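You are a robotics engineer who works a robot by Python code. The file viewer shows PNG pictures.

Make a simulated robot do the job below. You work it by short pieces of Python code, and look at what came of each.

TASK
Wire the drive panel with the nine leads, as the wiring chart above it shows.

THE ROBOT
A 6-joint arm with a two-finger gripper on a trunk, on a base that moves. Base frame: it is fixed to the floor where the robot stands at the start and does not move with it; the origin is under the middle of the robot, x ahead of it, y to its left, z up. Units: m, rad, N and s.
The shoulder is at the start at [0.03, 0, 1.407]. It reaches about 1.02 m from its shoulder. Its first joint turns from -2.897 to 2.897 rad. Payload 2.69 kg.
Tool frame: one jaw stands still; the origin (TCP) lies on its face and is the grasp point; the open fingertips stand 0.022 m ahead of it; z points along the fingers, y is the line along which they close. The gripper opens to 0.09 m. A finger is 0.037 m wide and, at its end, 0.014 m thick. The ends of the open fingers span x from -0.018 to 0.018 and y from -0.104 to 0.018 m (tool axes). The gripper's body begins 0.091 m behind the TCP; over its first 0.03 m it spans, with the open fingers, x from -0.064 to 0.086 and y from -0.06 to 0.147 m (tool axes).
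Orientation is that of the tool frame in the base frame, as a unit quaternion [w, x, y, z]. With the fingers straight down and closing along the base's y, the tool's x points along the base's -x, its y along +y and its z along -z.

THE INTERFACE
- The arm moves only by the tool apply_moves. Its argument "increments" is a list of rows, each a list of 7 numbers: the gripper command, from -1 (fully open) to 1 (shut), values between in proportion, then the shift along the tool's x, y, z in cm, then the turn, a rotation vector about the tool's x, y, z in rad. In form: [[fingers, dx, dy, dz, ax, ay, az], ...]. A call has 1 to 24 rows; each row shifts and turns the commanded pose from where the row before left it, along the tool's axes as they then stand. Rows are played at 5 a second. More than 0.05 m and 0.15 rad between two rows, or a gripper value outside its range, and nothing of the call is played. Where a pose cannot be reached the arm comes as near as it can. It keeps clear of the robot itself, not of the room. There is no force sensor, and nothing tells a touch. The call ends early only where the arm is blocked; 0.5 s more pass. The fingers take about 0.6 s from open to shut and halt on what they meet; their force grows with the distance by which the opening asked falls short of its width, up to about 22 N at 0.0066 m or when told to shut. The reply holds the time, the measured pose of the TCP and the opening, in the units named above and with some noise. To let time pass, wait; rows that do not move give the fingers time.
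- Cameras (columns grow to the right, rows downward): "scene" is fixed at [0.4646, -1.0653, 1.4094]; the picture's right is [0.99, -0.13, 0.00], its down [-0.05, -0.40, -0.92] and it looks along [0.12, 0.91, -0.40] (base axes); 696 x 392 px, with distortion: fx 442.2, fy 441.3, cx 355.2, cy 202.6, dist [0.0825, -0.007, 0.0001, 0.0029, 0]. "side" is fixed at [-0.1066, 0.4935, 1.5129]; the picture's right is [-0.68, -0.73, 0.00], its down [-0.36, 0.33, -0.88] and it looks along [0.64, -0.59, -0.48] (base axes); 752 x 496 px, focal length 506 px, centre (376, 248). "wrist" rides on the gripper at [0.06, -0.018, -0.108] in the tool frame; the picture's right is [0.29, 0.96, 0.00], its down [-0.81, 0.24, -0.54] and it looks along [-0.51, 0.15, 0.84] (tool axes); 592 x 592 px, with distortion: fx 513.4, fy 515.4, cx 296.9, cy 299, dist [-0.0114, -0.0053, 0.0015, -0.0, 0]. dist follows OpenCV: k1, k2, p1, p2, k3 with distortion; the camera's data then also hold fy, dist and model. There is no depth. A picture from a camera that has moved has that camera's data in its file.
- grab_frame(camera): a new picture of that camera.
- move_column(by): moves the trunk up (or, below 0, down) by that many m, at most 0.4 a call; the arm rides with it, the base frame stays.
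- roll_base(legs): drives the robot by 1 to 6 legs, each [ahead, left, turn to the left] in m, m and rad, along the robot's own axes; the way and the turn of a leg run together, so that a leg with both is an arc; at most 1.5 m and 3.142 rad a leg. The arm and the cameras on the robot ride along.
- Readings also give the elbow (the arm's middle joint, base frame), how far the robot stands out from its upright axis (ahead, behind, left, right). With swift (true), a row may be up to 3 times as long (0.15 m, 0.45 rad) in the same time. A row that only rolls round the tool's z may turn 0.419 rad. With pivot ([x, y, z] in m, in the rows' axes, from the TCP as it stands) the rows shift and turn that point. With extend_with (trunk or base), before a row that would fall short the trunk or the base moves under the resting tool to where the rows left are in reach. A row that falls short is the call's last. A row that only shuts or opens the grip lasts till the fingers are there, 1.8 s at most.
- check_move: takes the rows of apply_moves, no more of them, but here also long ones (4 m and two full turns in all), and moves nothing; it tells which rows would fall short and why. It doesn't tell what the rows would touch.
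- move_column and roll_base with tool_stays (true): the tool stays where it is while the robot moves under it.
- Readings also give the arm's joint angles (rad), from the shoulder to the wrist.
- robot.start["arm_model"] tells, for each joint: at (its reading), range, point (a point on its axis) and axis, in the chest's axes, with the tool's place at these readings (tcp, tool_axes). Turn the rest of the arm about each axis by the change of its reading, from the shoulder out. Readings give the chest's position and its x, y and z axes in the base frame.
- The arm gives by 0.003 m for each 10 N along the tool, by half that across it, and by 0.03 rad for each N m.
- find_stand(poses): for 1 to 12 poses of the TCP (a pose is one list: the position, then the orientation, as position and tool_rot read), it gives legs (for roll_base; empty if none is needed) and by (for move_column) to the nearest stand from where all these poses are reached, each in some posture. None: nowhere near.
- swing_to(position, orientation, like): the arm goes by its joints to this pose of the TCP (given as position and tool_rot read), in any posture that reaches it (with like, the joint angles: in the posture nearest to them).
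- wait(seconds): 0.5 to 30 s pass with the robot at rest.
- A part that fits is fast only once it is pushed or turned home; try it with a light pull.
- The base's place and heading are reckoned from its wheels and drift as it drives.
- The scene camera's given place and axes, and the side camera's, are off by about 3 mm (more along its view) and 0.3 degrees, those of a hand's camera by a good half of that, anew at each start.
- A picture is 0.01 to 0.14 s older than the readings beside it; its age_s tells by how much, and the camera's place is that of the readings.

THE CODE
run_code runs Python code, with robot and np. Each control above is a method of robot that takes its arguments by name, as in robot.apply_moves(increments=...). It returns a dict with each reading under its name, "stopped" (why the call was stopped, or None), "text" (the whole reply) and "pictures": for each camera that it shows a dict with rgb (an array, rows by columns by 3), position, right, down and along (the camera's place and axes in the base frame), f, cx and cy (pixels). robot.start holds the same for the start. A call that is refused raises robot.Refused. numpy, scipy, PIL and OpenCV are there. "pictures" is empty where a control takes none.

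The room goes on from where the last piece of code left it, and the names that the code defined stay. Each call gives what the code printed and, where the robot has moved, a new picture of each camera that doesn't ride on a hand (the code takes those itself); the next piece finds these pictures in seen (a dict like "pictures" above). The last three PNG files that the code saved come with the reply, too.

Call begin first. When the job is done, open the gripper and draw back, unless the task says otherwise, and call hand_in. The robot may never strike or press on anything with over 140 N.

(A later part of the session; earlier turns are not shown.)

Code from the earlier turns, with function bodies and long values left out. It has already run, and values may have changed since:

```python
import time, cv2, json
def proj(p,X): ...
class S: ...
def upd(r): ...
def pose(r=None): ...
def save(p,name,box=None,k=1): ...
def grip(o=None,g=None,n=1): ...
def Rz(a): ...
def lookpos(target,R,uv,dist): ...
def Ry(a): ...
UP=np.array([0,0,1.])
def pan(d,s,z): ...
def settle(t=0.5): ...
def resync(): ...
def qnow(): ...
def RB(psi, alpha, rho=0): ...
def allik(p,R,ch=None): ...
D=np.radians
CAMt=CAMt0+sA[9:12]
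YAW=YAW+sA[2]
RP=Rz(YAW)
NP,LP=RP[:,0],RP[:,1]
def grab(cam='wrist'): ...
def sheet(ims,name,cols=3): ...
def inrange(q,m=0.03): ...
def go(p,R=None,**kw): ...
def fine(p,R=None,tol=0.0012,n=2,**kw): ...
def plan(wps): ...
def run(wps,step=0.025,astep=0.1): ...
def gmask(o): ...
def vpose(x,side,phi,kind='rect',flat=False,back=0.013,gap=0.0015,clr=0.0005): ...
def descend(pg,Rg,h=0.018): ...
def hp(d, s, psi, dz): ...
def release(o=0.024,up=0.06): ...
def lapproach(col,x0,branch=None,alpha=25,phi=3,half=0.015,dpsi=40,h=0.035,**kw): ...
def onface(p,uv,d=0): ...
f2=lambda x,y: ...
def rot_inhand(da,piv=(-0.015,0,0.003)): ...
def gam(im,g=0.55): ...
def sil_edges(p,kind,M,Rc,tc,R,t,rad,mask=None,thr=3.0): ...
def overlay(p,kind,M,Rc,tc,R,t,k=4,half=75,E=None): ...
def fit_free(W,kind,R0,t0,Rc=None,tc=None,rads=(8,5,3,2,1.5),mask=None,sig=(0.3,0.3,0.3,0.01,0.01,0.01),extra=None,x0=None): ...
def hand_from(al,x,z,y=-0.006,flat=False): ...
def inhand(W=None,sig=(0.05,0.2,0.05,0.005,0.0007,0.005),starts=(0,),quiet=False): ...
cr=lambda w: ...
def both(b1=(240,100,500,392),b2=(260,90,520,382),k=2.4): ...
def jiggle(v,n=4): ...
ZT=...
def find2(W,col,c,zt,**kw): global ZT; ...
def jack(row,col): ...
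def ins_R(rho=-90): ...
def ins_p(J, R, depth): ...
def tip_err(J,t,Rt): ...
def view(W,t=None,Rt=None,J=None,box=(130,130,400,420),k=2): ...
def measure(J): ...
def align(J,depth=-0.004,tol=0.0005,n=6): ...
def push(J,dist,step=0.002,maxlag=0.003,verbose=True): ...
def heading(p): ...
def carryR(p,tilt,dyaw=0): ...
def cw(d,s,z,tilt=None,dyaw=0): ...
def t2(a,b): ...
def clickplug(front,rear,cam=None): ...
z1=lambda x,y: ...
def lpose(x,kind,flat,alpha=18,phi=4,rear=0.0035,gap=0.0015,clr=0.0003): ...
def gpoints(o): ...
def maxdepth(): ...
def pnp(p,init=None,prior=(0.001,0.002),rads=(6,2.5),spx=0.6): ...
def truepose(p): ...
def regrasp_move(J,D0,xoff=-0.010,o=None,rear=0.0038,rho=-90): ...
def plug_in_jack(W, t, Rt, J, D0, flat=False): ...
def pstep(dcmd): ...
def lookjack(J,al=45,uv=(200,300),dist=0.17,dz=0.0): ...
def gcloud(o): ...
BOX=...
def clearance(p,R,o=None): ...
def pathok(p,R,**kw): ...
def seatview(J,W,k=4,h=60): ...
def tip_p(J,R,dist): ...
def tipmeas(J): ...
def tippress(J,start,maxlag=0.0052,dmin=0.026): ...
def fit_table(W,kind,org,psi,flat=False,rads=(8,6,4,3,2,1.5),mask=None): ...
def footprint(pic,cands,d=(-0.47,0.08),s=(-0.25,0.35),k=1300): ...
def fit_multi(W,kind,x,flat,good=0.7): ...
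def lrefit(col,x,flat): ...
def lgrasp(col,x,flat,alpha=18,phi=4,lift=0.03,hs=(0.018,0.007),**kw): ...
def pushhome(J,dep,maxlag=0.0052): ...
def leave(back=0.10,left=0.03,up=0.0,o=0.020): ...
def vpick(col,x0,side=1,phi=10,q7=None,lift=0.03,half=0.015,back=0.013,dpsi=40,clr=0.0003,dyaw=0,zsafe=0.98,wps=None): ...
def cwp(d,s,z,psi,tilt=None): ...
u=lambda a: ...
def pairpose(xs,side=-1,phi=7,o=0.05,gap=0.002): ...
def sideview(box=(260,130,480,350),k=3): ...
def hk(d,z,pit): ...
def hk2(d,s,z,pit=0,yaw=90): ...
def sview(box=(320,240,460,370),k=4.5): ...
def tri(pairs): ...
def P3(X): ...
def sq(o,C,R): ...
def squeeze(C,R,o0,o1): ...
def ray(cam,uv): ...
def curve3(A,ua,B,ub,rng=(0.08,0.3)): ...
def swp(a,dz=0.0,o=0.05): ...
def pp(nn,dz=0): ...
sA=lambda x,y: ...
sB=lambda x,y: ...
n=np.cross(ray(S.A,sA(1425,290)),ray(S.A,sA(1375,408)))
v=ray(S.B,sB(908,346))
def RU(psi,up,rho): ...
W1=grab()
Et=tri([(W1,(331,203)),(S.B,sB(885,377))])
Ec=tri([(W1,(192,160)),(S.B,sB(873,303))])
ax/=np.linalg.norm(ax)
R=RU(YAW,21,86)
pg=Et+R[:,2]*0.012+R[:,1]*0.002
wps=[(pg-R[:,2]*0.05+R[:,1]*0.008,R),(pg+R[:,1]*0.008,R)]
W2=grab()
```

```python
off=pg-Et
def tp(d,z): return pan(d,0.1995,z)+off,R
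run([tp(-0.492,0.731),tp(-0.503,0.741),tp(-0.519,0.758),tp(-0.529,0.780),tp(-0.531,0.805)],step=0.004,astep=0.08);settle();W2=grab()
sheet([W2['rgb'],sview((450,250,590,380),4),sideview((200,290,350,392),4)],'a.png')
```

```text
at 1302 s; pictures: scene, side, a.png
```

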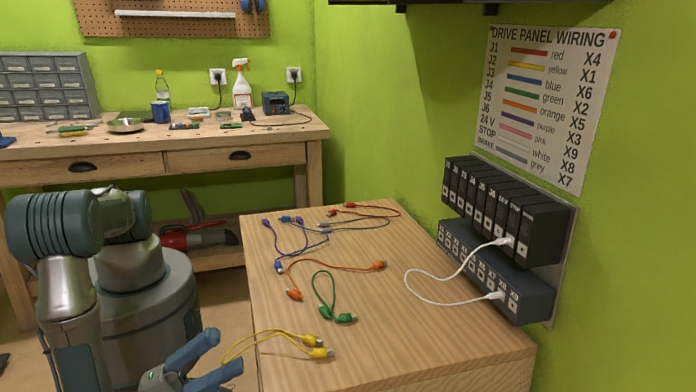

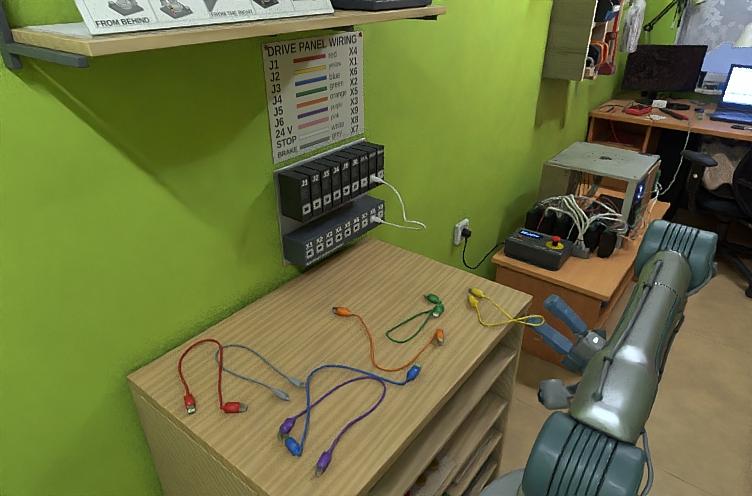

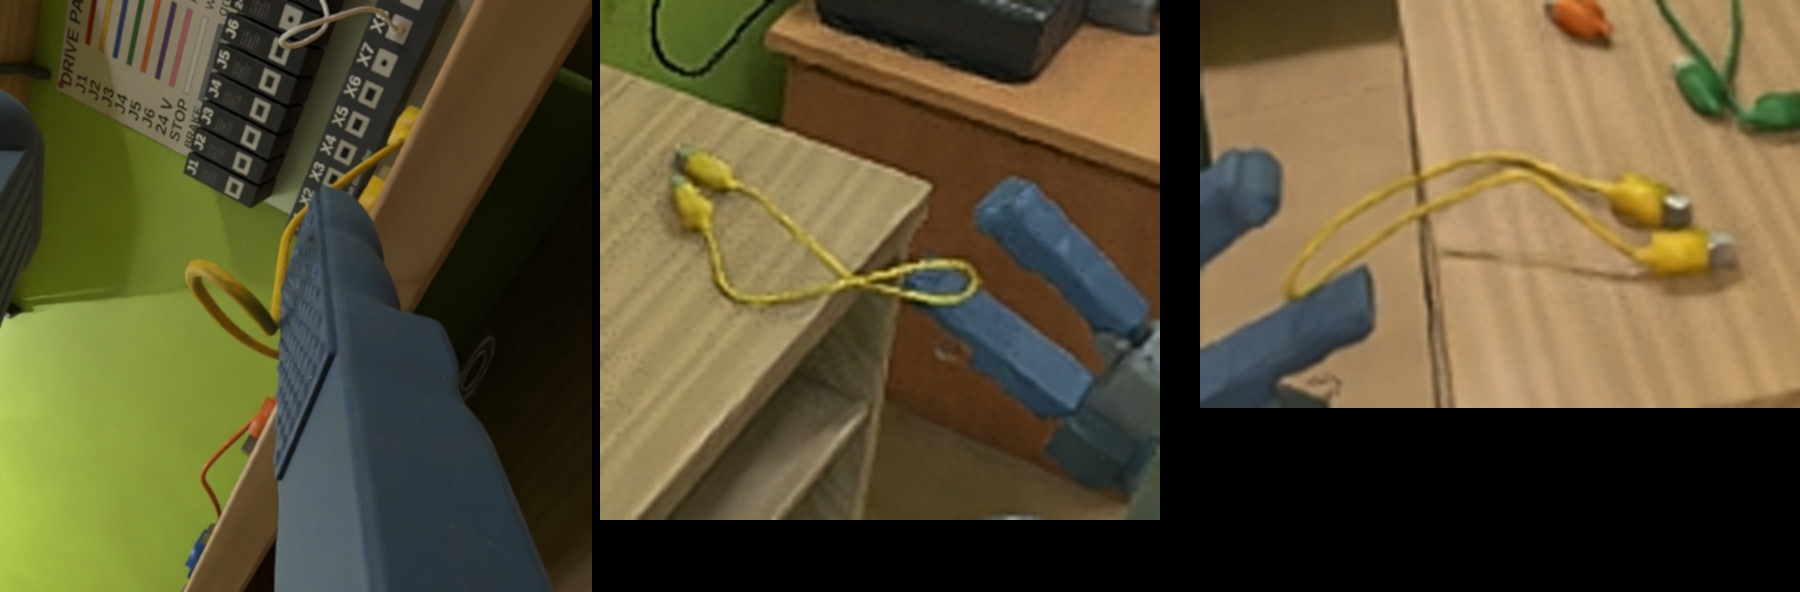

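```python
def tl(X): return ((S.cR.T@(X-pose()[0]))*1000).round(1)
Et=tri([(W2,(192,275)),(S.B,sB(977,282)),(S.A,sA(1291,294))]);print('tip',P3(Et),tl(Et),proj(W2,Et))
A1=curve3(S.B,[sB(950,262),sB(915,265),sB(880,274),sB(853,281)],S.A,[sA(1290,290),sA(1305,245),sA(1345,207),sA(1400,180),sA(1460,160)],(0.9,1.5))
A2=curve3(S.B,[sB(950,301),sB(915,297),sB(880,290),sB(853,279)],S.A,[sA(1292,296),sA(1330,275),sA(1380,237),sA(1430,208),sA(1500,178)],(0.9,1.5))
for X in list(A1)+list(A2): print(tl(X),proj(W2,X).round())
```

```text
tip [-0.5347  0.1988  0.819 ] [  0.2 -19.5  -9.4] [205.7402 275.384 ]
(537.5, 315.5) [-0.521   0.1846  0.8342] 0.2
(528.75, 316.25) [-0.5067  0.17    0.8341] 0.4
(520.0, 318.5) [-0.4926  0.1567  0.8293] 0.2
(513.25, 320.25) [-0.4815  0.1471  0.825 ] 0.1
(537.5, 325.25) [-0.5248  0.1857  0.8081] 0.2
(528.75, 324.25) [-0.508   0.1761  0.8088] 0.3
(520.0, 322.5) [-0.4907  0.167   0.811 ] 0.2
(513.25, 319.75) [-0.4758  0.163   0.8142] 0.3
[-13.3 -29.7   8.8] [166. 274.]
[-28.2 -25.6  22.1] [181. 297.]
[-42.1 -17.   33.5] [206. 320.]
[-52.3  -9.7  42.3] [224. 333.]
[-13.7  -6.7  -4.1] [249. 326.]
[-23.7  -2.   11.8] [261. 325.]
[-33.1   1.4  28.8] [266. 320.]
[-37.3   3.5  43.9] [271. 306.]
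at 1302 s; pictures: none, as the robot has not moved
```

```python
piv=pose()[0]+S.cR@np.array([-0.018,0,0.008]);R2=RU(YAW+D(28),15,66)
p2=piv-R2@np.array([-0.008,0.0,0.012])
print(plan([(p2,R2)]));run([(p2,R2)],step=0.003,astep=0.05);settle();ims=[grab()['rgb']]
for o in(0.04,0.03,0.022,0.014): grip(o,n=2)
ims.append(grab()['rgb']);grip(0.007,n=2);print(grip(g=1,n=3));ims.append(grab()['rgb'])
sheet(ims,'a.png');sheet([sview((450,250,590,380),4),sideview((200,290,350,392),4)],'b.png')
```

```text
(True, array([1.3671, 1.1026, 0.    , 1.6693, 1.2432, 1.973 , 1.5137]))
0.0028
at 1311 s; pictures: scene, side, a.png, b.png
```

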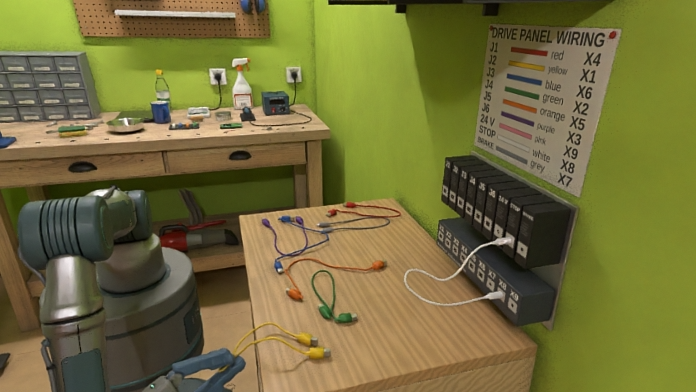

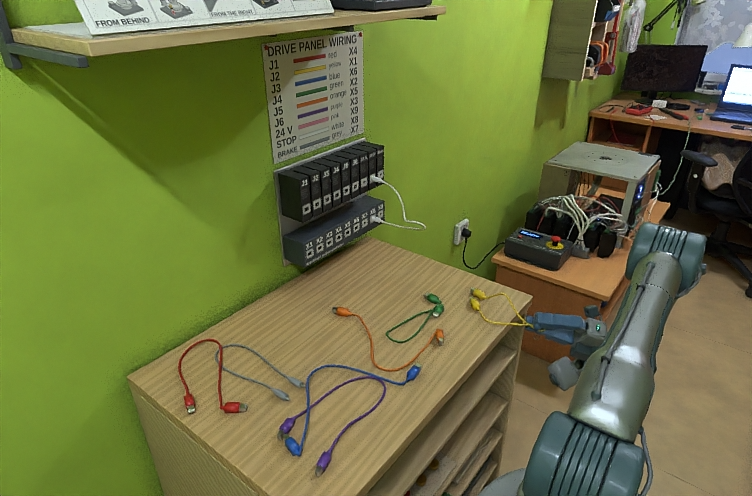

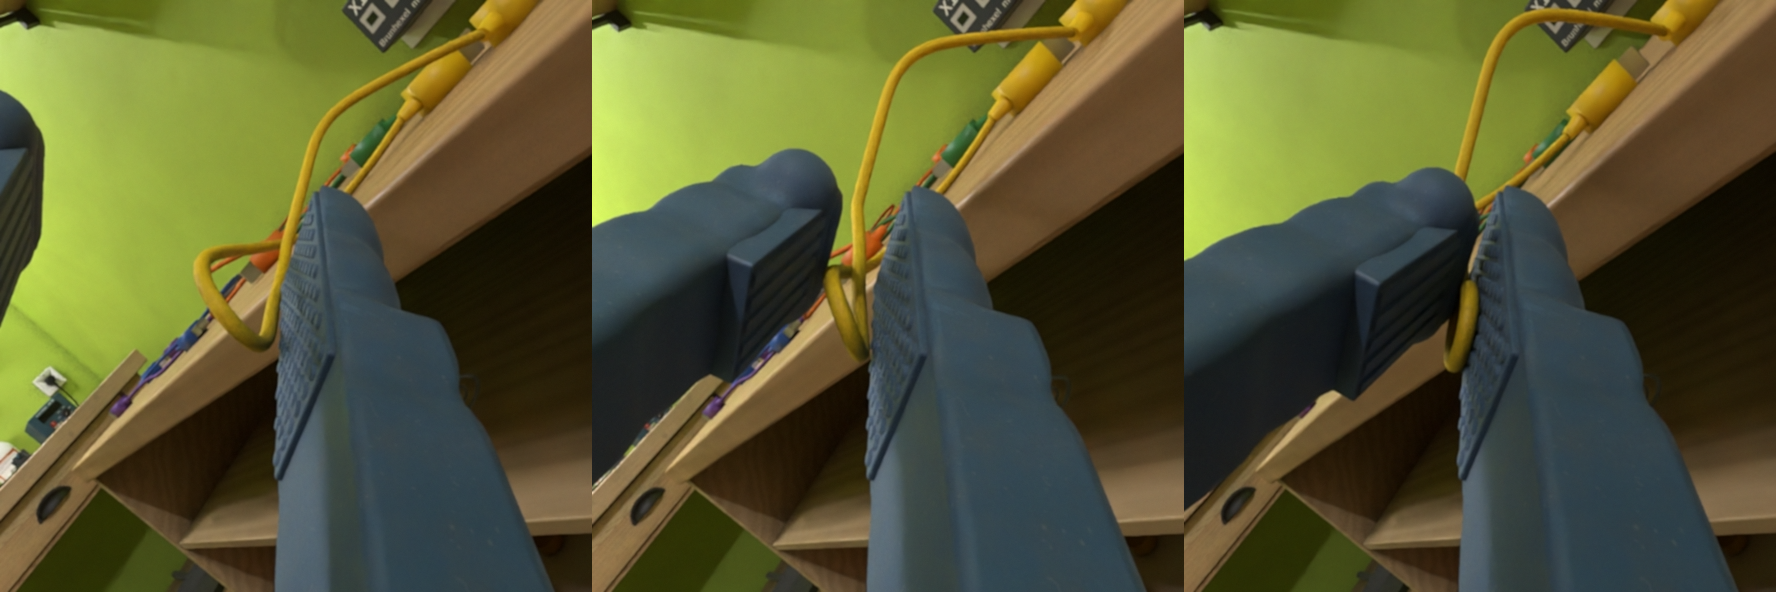

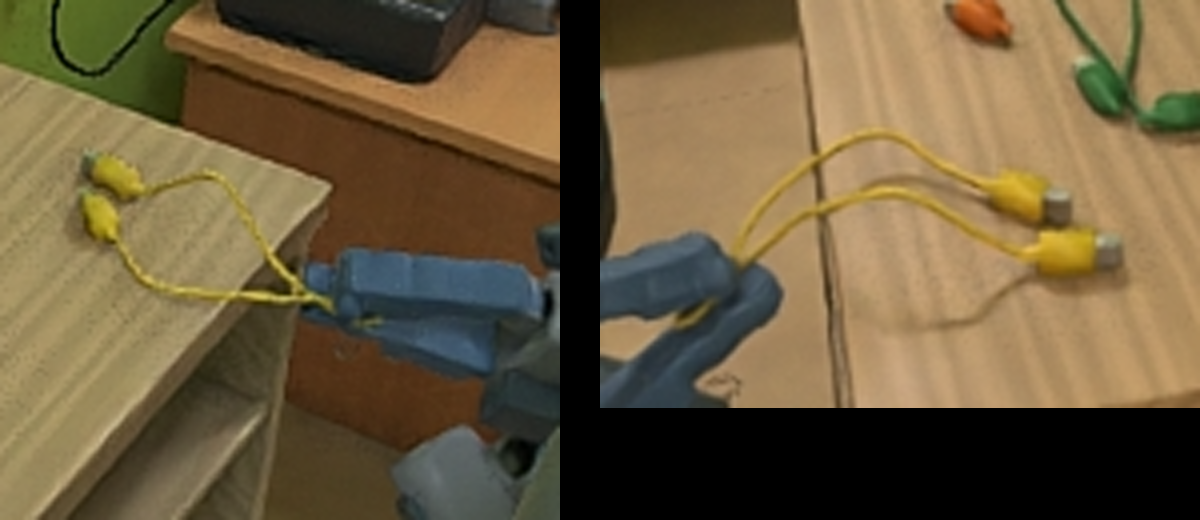

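```python
W3=grab()
def padpt(W,uv,y=-0.0017):
    v=W['R'].T@ray(W,uv);return ((CAMt+v*(y-CAMt[1])/v[1])*1000).round(1)
for uv in[(285,284),(283,310),(277,345),(268,368)]: print(uv,padpt(W3,uv))
R3=RU(YAW,0,90)
run([(S.cp+UP*0.05+NP*0.02,RU(YAW+D(15),8,80)),(pan(-0.40,0.19,0.98),R3),(pan(-0.36,0.19,1.05),R3)],step=0.01,astep=0.06);settle(1.5);print(S.last['opening'])
sheet([cv2.resize(grab()['rgb'][150:450,150:450],None,fx=2,fy=2),sview((430,170,560,320),4),sideview((240,190,390,340),4)],'a.png')
```

```text
(285, 284) [-1.2 -1.7 -0.7]
(283, 310) [ -2.3  -1.7 -10.3]
(277, 345) [ -6.5  -1.7 -17.8]
(268, 368) [-14.1  -1.7 -16.6]
0.0028
at 1320 s; pictures: scene, side, a.png
```

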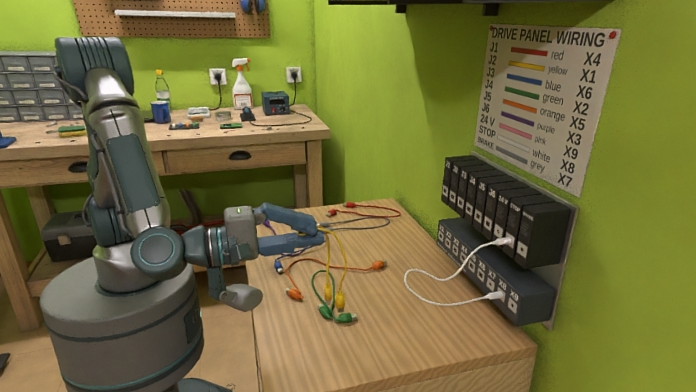

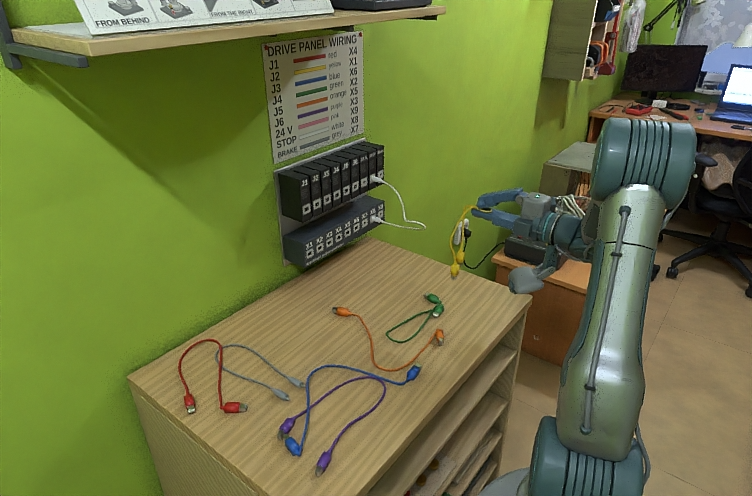

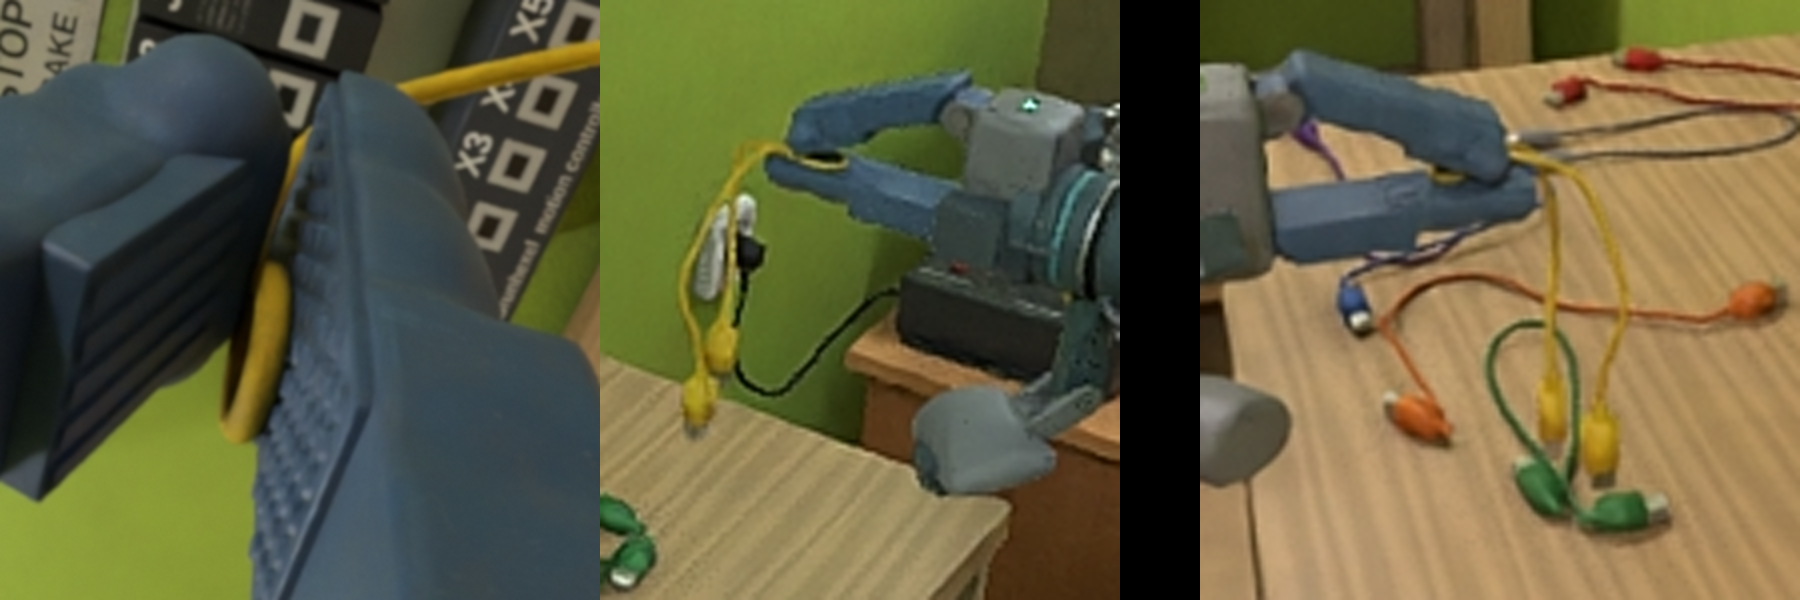

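```python
R3=RU(YAW+D(10),0,90);zj=ZT+0.018+0.006
run([(pan(-0.55,0.19,1.05),R3),(pan(-0.55,0.19,zj+0.01),R3)],step=0.012,astep=0.06);settle(1.5)
fine(pan(-0.50,0.19,zj),R3,step=0.006);print(pose()[0][2]-ZT)
ims=[sview((470,260,580,380),4.5)]
go(S.cp+NP*0.02+LP*0.004,step=0.004);settle();ims.append(sview((470,260,580,380),4.5))
go(S.cp+NP*0.02+LP*0.005,step=0.004);settle(1.0);ims.append(sview((470,260,580,380),4.5));print(S.last['opening'],pose()[0][2]-ZT,P3(pose()[0]))
sheet(ims,'a.png')
```

```text
0.023799999999999932
0.0028 0.023399999999999976 [-0.4588  0.1805  0.8234]
at 1339 s; pictures: scene, side, a.png
```

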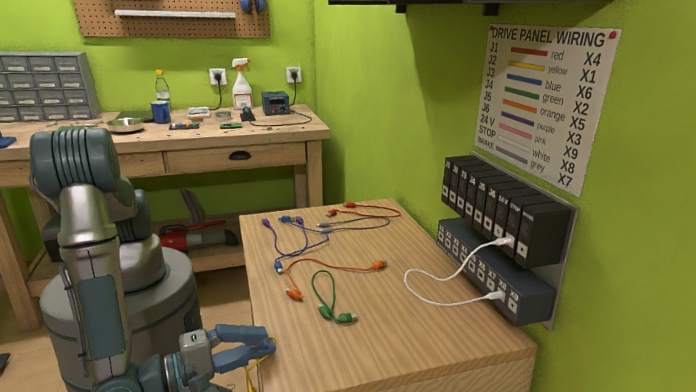

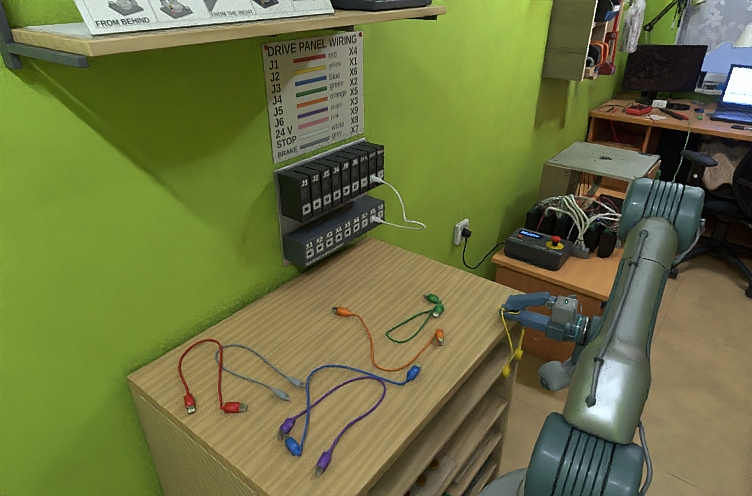

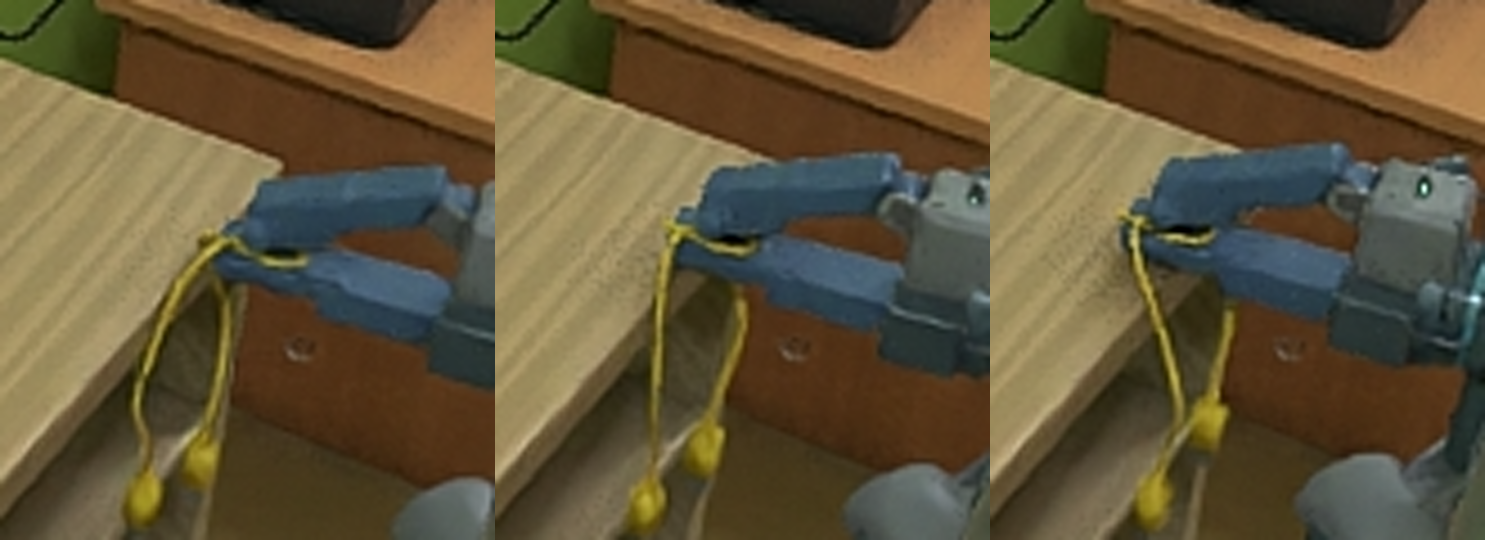

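```python
go(S.cp+NP*0.012+LP*0.006,step=0.004);settle(1.0)
go(S.cp+UP*0.02-NP*0.04,step=0.006)
BOX['table']=([-0.47,-0.47,0],[0.055,0.302,0.8]);BOX.pop('cside');BOX.pop('cab')
Rl=lambda up:RU(YAW,up,90)
wps=[(pan(-0.54,0.20,0.87),Rl(0)),(pan(-0.53,0.21,1.03),Rl(0)),(pan(-0.40,0.215,1.03),Rl(0))];run(wps,step=0.012,astep=0.06);settle(2.5)
wps=[(pan(-0.39,0.215,0.975),Rl(-5)),(pan(-0.34,0.215,0.94),Rl(-20)),(pan(-0.28,0.215,0.89),Rl(-36)),(pan(-0.255,0.215,0.85),Rl(-48))];print(plan(wps));run(wps,step=0.008,astep=0.05);settle()
i1=sideview((250,270,400,392),4.5)
grip(0.015,n=3);go(S.cp-S.cR[:,2]*0.05+UP*0.01,step=0.005);go(S.cp+UP*0.06-NP*0.05,step=0.015);settle()
sheet([i1,sideview((250,270,400,392),4.5),grab()['rgb']],'a.png',cols=2)
```

```text
(True, array([0.7931, 0.6056, 0.    , 1.6824, 1.0596, 0.6764, 2.9552]))
Traceback (most recent call last):
  File "code179", line 8, in <module>
    grip(0.015,n=3);go(S.cp-S.cR[:,2]*0.05+UP*0.01,step=0.005);go(S.cp+UP*0.06-NP*0.05,step=0.015);settle()
                    ~~^^^^^^^^^^^^^^^^^^^^^^^^^^^^^^^^^^^^^^^^
  File "code27", line 28, in go
    if not ok: raise Fail('path not ok %s'%q)
               ^^^^^^^^^^^^^^^^^^^^^^^^^^^^^^
Fail: path not ok [0.8426 0.504  0.     1.7133 0.9834 0.7463 3.0156]
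at 1362 s; pictures: scene, side
```

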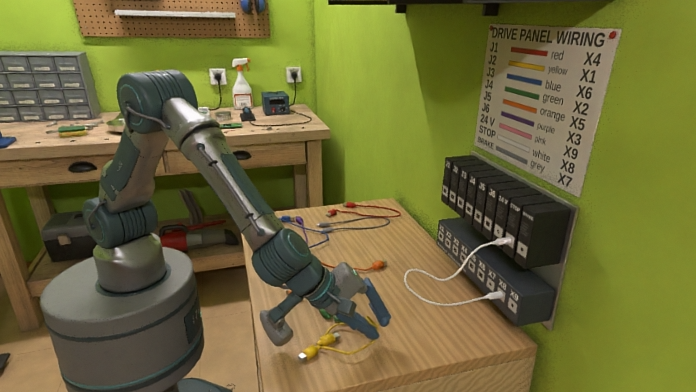

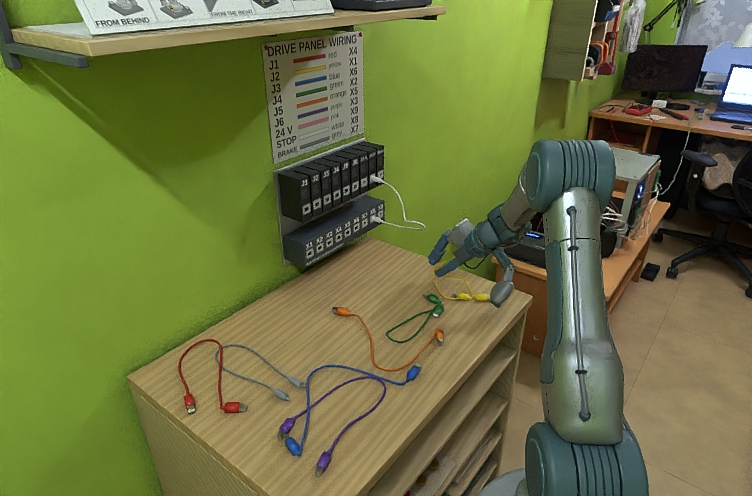

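```python
import inspect
print(S.cp,P3(S.cp),qnow())
```

```text
[ 0.5881 -0.3802  0.85  ] [-0.255  0.215  0.85 ] [0.791 0.593 0.    1.707 1.089 0.658 2.922]
at 1362 s; pictures: none, as the robot has not moved
```

```python
W=grab('wrist');a=sideview((260,260,420,392),4);b=sview((380,230,560,400),3.3)
sheet([W['rgb'],a,b],'a.png',3)
print(S.last['opening'],S.g)
```

```text
0.0148 0.6666666666666667
at 1362 s; pictures: a.png
```

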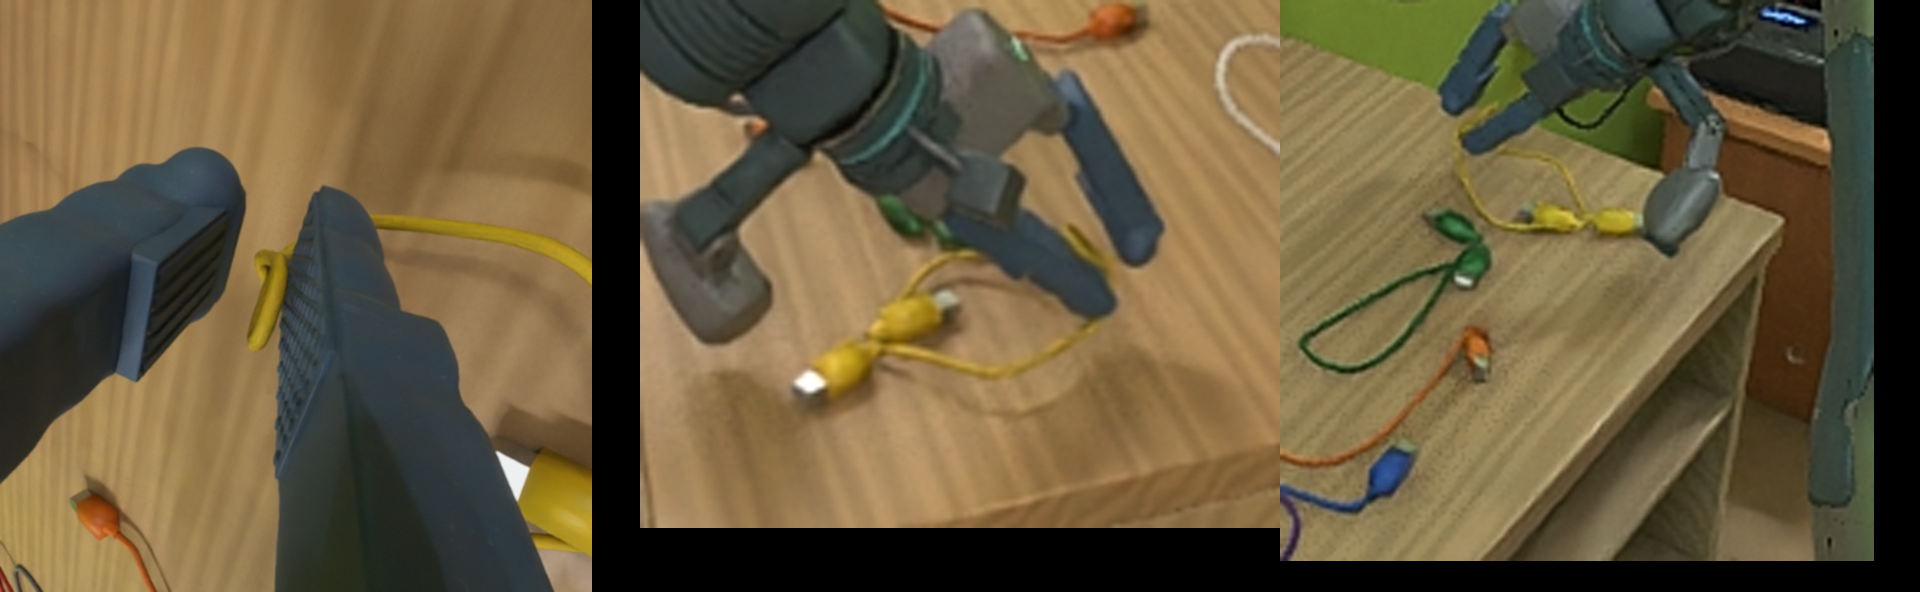

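```python
p0=S.cp.copy();R0=S.cR.copy()
for rho,up in [(80,-48),(75,-48),(70,-50)]:
    R=RU(YAW,up,rho)
    wps=[(p0-0.02*R0[:,2]+[0,0,0.0],RU(YAW,up,(90+rho)/2)),(p0-0.05*R0[:,2]+[0,0,0.0],R)]
    print(rho,plan(wps))
```

```text
80 (True, array([0.8426, 0.5169, 0.    , 1.7223, 1.0035, 0.7344, 2.8139]))
75 (True, array([0.8426, 0.5169, 0.    , 1.7223, 1.0035, 0.7344, 2.7266]))
70 (True, array([0.8331, 0.5169, 0.    , 1.7052, 0.9373, 0.7336, 2.7051]))
at 1362 s; pictures: none, as the robot has not moved
```

```python
R=RU(YAW,-48,80)
wps=[(p0-0.02*R0[:,2]+[0,0,-0.003],RU(YAW,-48,85)),(p0-0.05*R0[:,2]+[0,0,-0.006],R)]
run(wps,step=0.008);settle()
W=grab('wrist');a=sideview((260,260,420,392),4);b=sview((380,230,560,400),3.3)
sheet([W['rgb'],a,b],'a.png',3)
```

```text
at 1364 s; pictures: scene, side, a.png
```

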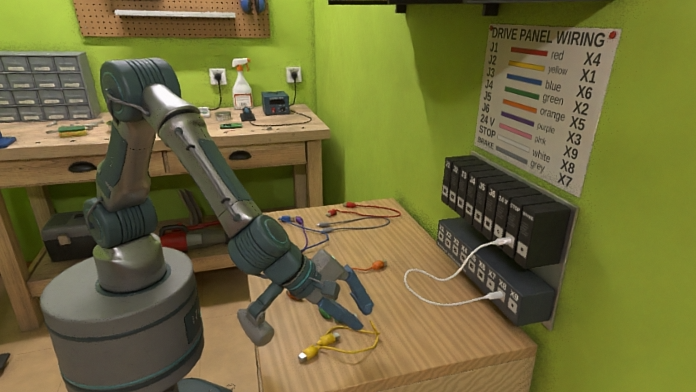

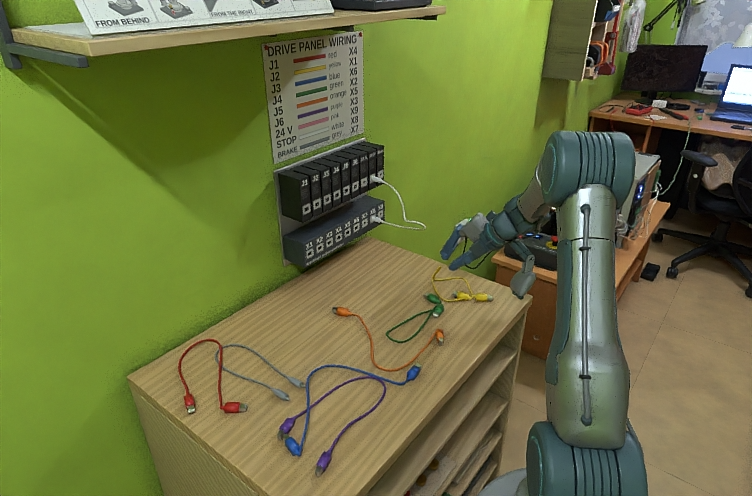

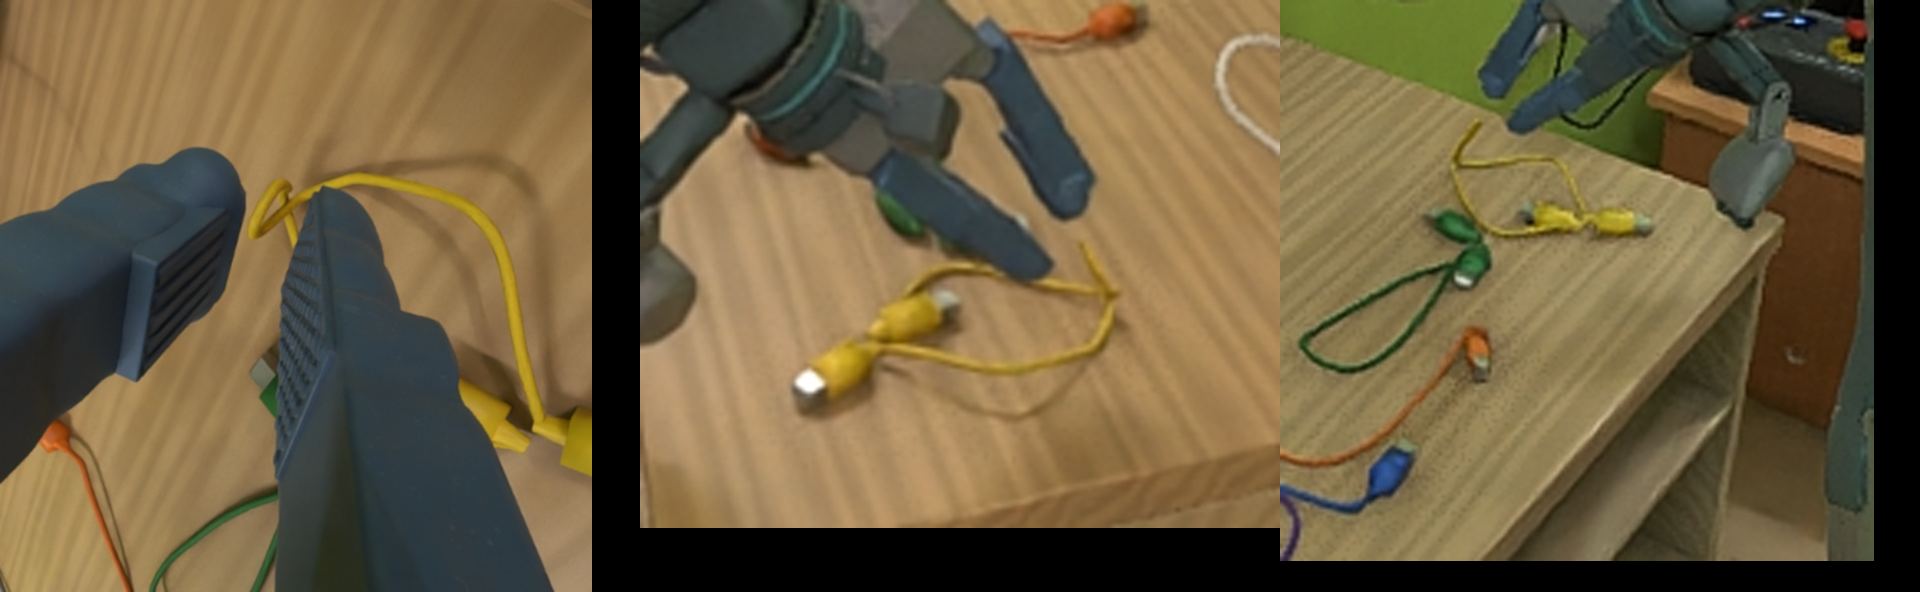

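```python
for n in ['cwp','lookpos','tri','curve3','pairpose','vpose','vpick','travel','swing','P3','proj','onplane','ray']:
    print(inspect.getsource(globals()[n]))
run([(S.cp+[0,0,0.10],RU(YAW,-70,60))],step=0.02);settle()
print(qnow())
```

```text
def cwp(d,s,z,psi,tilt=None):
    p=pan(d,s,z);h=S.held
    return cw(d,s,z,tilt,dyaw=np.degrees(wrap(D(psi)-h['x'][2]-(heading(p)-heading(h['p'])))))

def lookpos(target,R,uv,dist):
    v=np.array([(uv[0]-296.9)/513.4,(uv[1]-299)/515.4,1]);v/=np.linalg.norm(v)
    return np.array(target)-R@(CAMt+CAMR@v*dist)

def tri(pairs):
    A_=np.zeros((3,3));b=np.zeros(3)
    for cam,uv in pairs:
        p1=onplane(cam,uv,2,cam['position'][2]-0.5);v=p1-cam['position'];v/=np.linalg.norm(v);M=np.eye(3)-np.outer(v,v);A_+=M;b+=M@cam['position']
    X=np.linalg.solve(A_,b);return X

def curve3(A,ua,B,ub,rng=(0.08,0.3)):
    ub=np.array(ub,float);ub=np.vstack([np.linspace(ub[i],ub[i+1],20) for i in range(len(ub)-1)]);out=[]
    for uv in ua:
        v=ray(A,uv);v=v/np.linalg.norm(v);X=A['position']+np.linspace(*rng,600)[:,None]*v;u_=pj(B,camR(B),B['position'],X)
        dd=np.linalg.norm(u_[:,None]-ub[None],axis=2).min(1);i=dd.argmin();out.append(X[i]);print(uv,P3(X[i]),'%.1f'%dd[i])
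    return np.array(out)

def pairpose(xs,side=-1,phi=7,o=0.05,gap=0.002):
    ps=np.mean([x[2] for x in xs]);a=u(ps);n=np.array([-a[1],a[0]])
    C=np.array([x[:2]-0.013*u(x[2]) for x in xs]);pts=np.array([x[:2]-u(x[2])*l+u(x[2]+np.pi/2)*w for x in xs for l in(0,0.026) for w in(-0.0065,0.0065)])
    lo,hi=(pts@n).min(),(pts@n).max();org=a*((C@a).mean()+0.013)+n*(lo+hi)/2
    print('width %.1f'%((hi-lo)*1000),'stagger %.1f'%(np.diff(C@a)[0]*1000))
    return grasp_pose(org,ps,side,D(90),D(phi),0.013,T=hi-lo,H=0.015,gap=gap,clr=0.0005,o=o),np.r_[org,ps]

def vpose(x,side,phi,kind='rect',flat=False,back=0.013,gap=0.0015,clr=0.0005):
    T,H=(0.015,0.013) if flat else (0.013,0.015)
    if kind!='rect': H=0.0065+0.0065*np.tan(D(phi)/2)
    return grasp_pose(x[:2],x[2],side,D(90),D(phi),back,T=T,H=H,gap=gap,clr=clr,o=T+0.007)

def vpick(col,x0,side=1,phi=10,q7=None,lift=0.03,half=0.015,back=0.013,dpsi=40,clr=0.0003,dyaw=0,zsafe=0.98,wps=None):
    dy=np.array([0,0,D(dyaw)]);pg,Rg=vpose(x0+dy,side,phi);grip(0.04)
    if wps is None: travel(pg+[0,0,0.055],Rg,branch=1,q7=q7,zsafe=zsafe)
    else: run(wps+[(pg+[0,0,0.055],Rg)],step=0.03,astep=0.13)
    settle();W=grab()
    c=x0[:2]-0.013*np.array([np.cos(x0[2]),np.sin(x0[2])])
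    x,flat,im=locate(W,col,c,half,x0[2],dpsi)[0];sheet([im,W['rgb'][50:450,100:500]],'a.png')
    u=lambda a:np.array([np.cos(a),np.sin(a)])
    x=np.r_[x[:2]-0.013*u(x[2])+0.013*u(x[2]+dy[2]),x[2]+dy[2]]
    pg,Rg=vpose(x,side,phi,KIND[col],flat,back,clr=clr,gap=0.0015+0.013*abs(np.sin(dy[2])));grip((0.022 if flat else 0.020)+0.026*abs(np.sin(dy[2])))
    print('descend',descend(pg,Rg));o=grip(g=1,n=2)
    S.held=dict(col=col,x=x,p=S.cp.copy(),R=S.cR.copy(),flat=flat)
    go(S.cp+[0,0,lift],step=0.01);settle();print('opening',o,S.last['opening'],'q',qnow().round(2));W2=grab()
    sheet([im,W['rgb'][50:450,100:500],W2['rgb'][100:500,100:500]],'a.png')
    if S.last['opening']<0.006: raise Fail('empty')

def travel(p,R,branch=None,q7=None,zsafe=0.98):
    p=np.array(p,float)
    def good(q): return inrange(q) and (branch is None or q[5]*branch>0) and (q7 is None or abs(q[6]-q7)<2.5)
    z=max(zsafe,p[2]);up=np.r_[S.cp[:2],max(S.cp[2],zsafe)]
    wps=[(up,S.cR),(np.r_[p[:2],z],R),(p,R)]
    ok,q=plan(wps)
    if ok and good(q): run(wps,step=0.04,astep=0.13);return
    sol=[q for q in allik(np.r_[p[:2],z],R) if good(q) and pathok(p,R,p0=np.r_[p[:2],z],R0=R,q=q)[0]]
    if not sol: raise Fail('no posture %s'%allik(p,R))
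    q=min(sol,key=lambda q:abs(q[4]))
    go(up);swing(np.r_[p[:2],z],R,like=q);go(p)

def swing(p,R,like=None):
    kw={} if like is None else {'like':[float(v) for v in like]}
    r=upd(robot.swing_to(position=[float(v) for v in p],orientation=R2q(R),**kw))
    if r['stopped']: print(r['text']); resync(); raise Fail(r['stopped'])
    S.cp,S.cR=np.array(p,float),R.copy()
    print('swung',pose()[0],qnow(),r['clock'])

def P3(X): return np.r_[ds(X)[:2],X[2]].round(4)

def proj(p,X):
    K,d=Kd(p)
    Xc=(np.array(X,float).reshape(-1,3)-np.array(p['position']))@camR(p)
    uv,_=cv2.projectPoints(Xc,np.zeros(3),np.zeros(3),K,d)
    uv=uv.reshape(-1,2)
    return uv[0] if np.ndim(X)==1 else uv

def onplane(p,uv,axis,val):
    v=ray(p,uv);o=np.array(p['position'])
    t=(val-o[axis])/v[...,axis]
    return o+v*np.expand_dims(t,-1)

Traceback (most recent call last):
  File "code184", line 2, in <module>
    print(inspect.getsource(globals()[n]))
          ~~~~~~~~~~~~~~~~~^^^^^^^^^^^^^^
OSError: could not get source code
at 1364 s; pictures: none, as the robot has not moved
```

```python
run([(S.cp+[0,0,0.10],RU(YAW,-70,60))],step=0.02);settle()
print(qnow())
a=sideview((280,290,400,380),6);b=sview((410,250,510,320),7.2)
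W=grab();S.W1=W
sheet([a,b,W['rgb']],'a.png',2)
```

```text
Traceback (most recent call last):
  File "code185", line 1, in <module>
    run([(S.cp+[0,0,0.10],RU(YAW,-70,60))],step=0.02);settle()
    ~~~^^^^^^^^^^^^^^^^^^^^^^^^^^^^^^^^^^^^^^^^^^^^^^
  File "code31", line 10, in run
    if not ok: raise Fail('plan not ok %s'%q)
               ^^^^^^^^^^^^^^^^^^^^^^^^^^^^^^
Fail: plan not ok [0.7325 0.4962 0.     1.3536 0.3064 1.0873 3.1793]
at 1364 s; pictures: none, as the robot has not moved
```

```python
run([(S.cp+[0,0,0.05],RU(YAW,-50,60)),(S.cp+[0,0,0.10],RU(YAW,-60,20))],step=0.02);settle()
print(qnow())
a=sideview((280,290,400,380),6);b=sview((410,250,510,320),7.2)
W=grab();S.W1=W
sheet([a,b,W['rgb']],'a.png',2)
```

```text
[0.785 0.428 0.    1.518 0.531 0.932 2.279]
at 1368 s; pictures: scene, side, a.png
```

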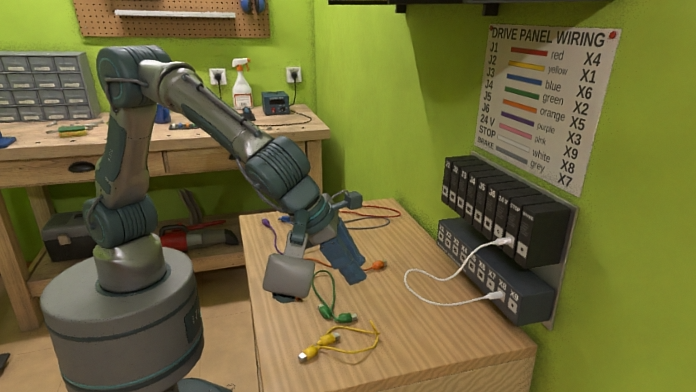

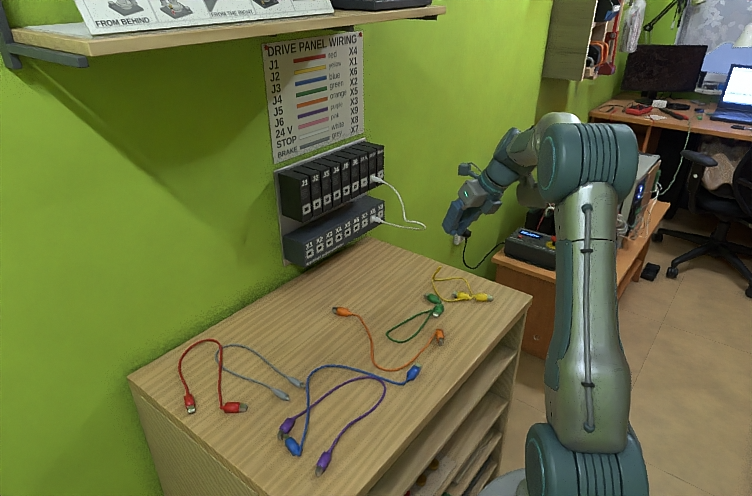

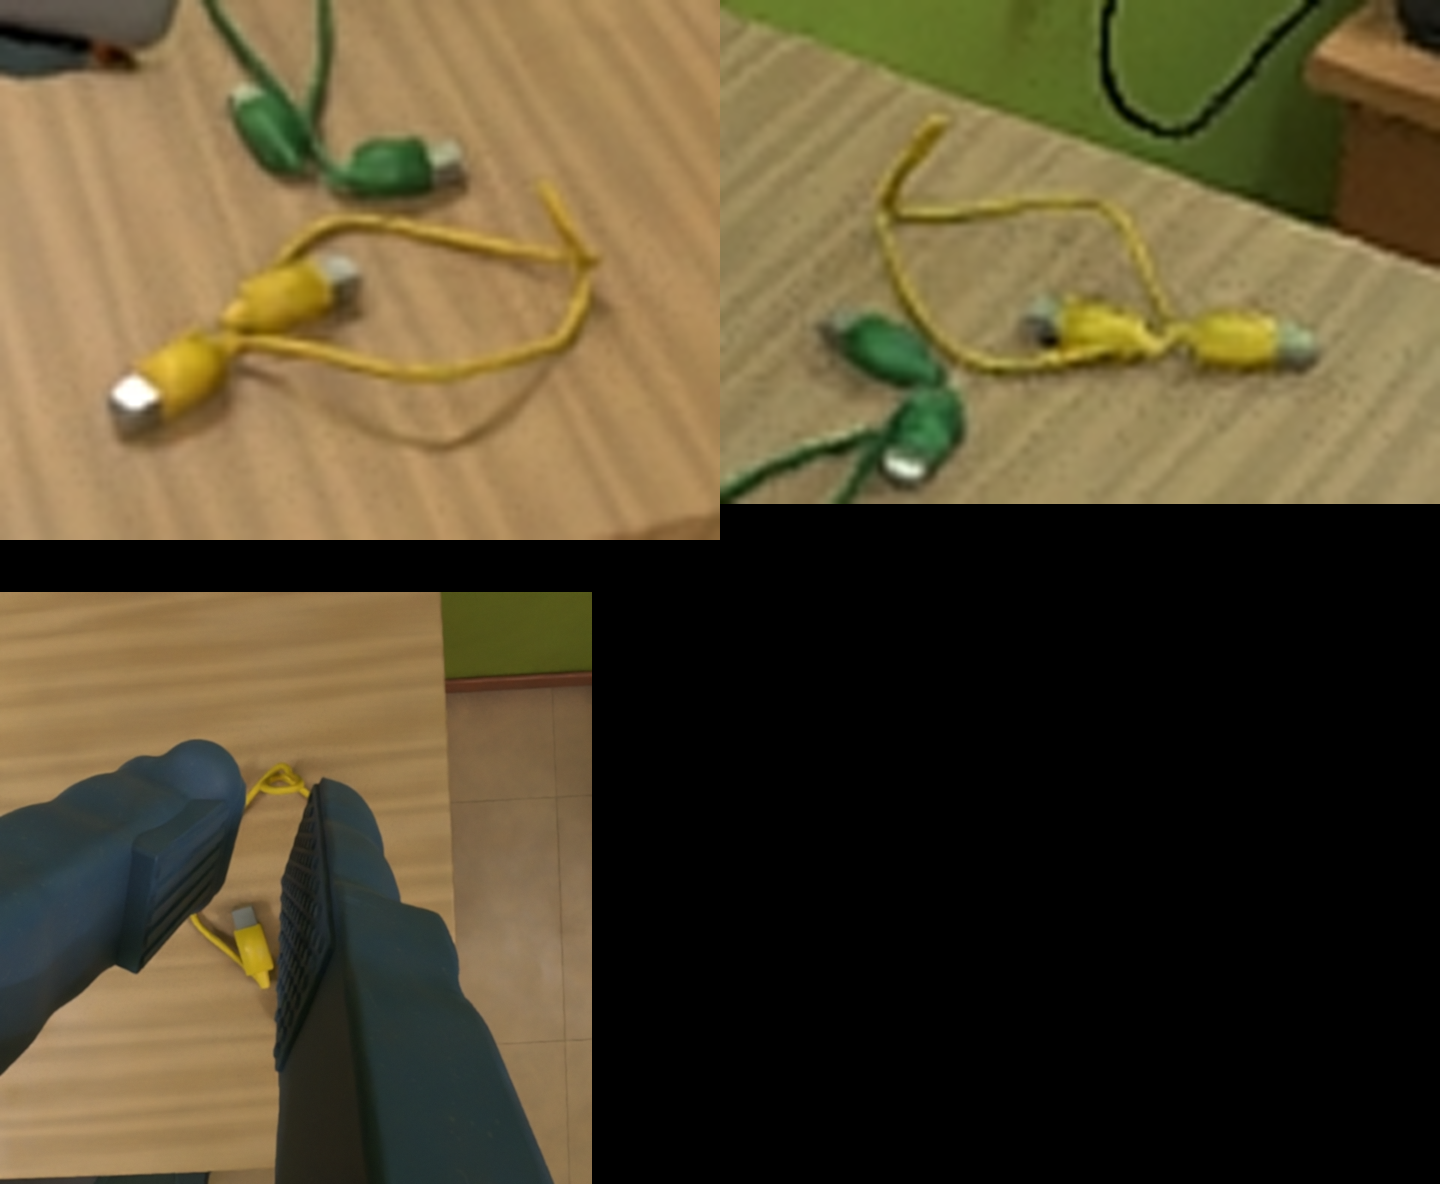

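```python
sa=lambda x,y:(280+(x+.5)/6-.5,290+(y+.5)/6-.5); sb=lambda x,y:(410+(x-720+.5)/7.2-.5,250+(y+.5)/7.2-.5)
pts={'tip':((543,187),(935,122)),'heel':((588,262),(888,210)),'f1':((440,378),(1115,208)),'f1b':((565,340),(1010,208)),'boot1':((240,343),(1175,330)),'f2':((345,218),(975,365)),'boot2':((228,322),(1158,348)),'n1':((130,405),(1300,345)),'n2':((345,282),(1035,320))}
for k_,(a_,b_) in pts.items():
    X=tri([(S.A,sa(*a_)),(S.B,sb(*b_))]);print(k_,P3(X))
grip(0.085)
tgt=pan(-0.27,0.19,0.82)
R=RU(YAW,-65,20);p=lookpos(tgt,R,(215,230),0.24);print(P3(p))
run([(p,R)]);settle();W1=grab()
R=RU(YAW-D(0),-40,20);p=lookpos(tgt,R,(215,230),0.25);print(P3(p),plan([(p,R)]))
sheet([W1['rgb']],'a.png')
```

```text
tip [-0.2528  0.2054  0.851 ]
heel [-0.2367  0.2011  0.8118]
f1 [-0.3026  0.2451  0.8173]
f1b [-0.2617  0.2354  0.8097]
boot1 [-0.3542  0.2006  0.8086]
f2 [-0.3064  0.1469  0.8041]
boot2 [-0.355   0.1885  0.8077]
n1 [-0.3928  0.2178  0.8093]
n2 [-0.3129  0.1792  0.8062]
[-0.2844  0.2283  0.9342]
[-0.3356  0.23    0.9263] (True, array([0.9696, 0.4541, 0.    , 1.7817, 1.1576, 0.8594, 1.5723]))
at 1370 s; pictures: scene, side, a.png
```

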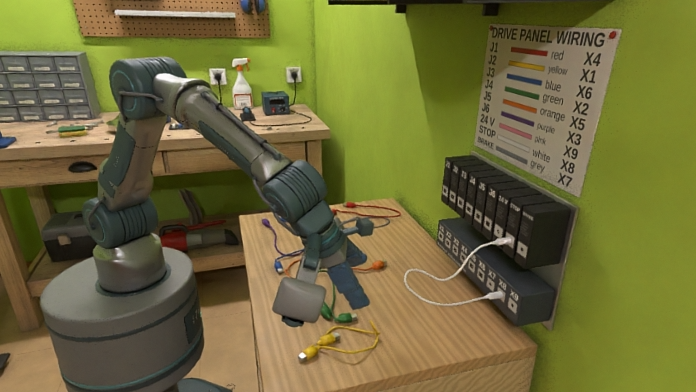

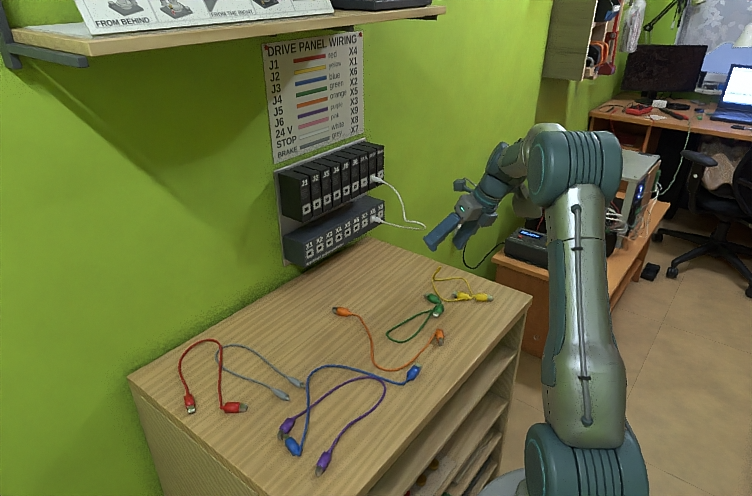

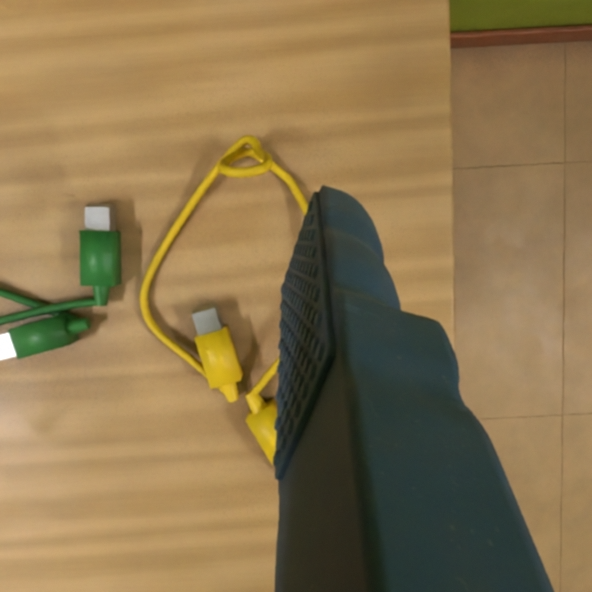

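```python
R=RU(YAW,-70,20);p=lookpos(pan(-0.35,0.195,0.807),R,(190,300),0.20);run([(p,R)]);settle();W=grab();S.W=W;save(W,'a.png',k=1.5)
```

```text
at 1372 s; pictures: scene, side, a.png
```

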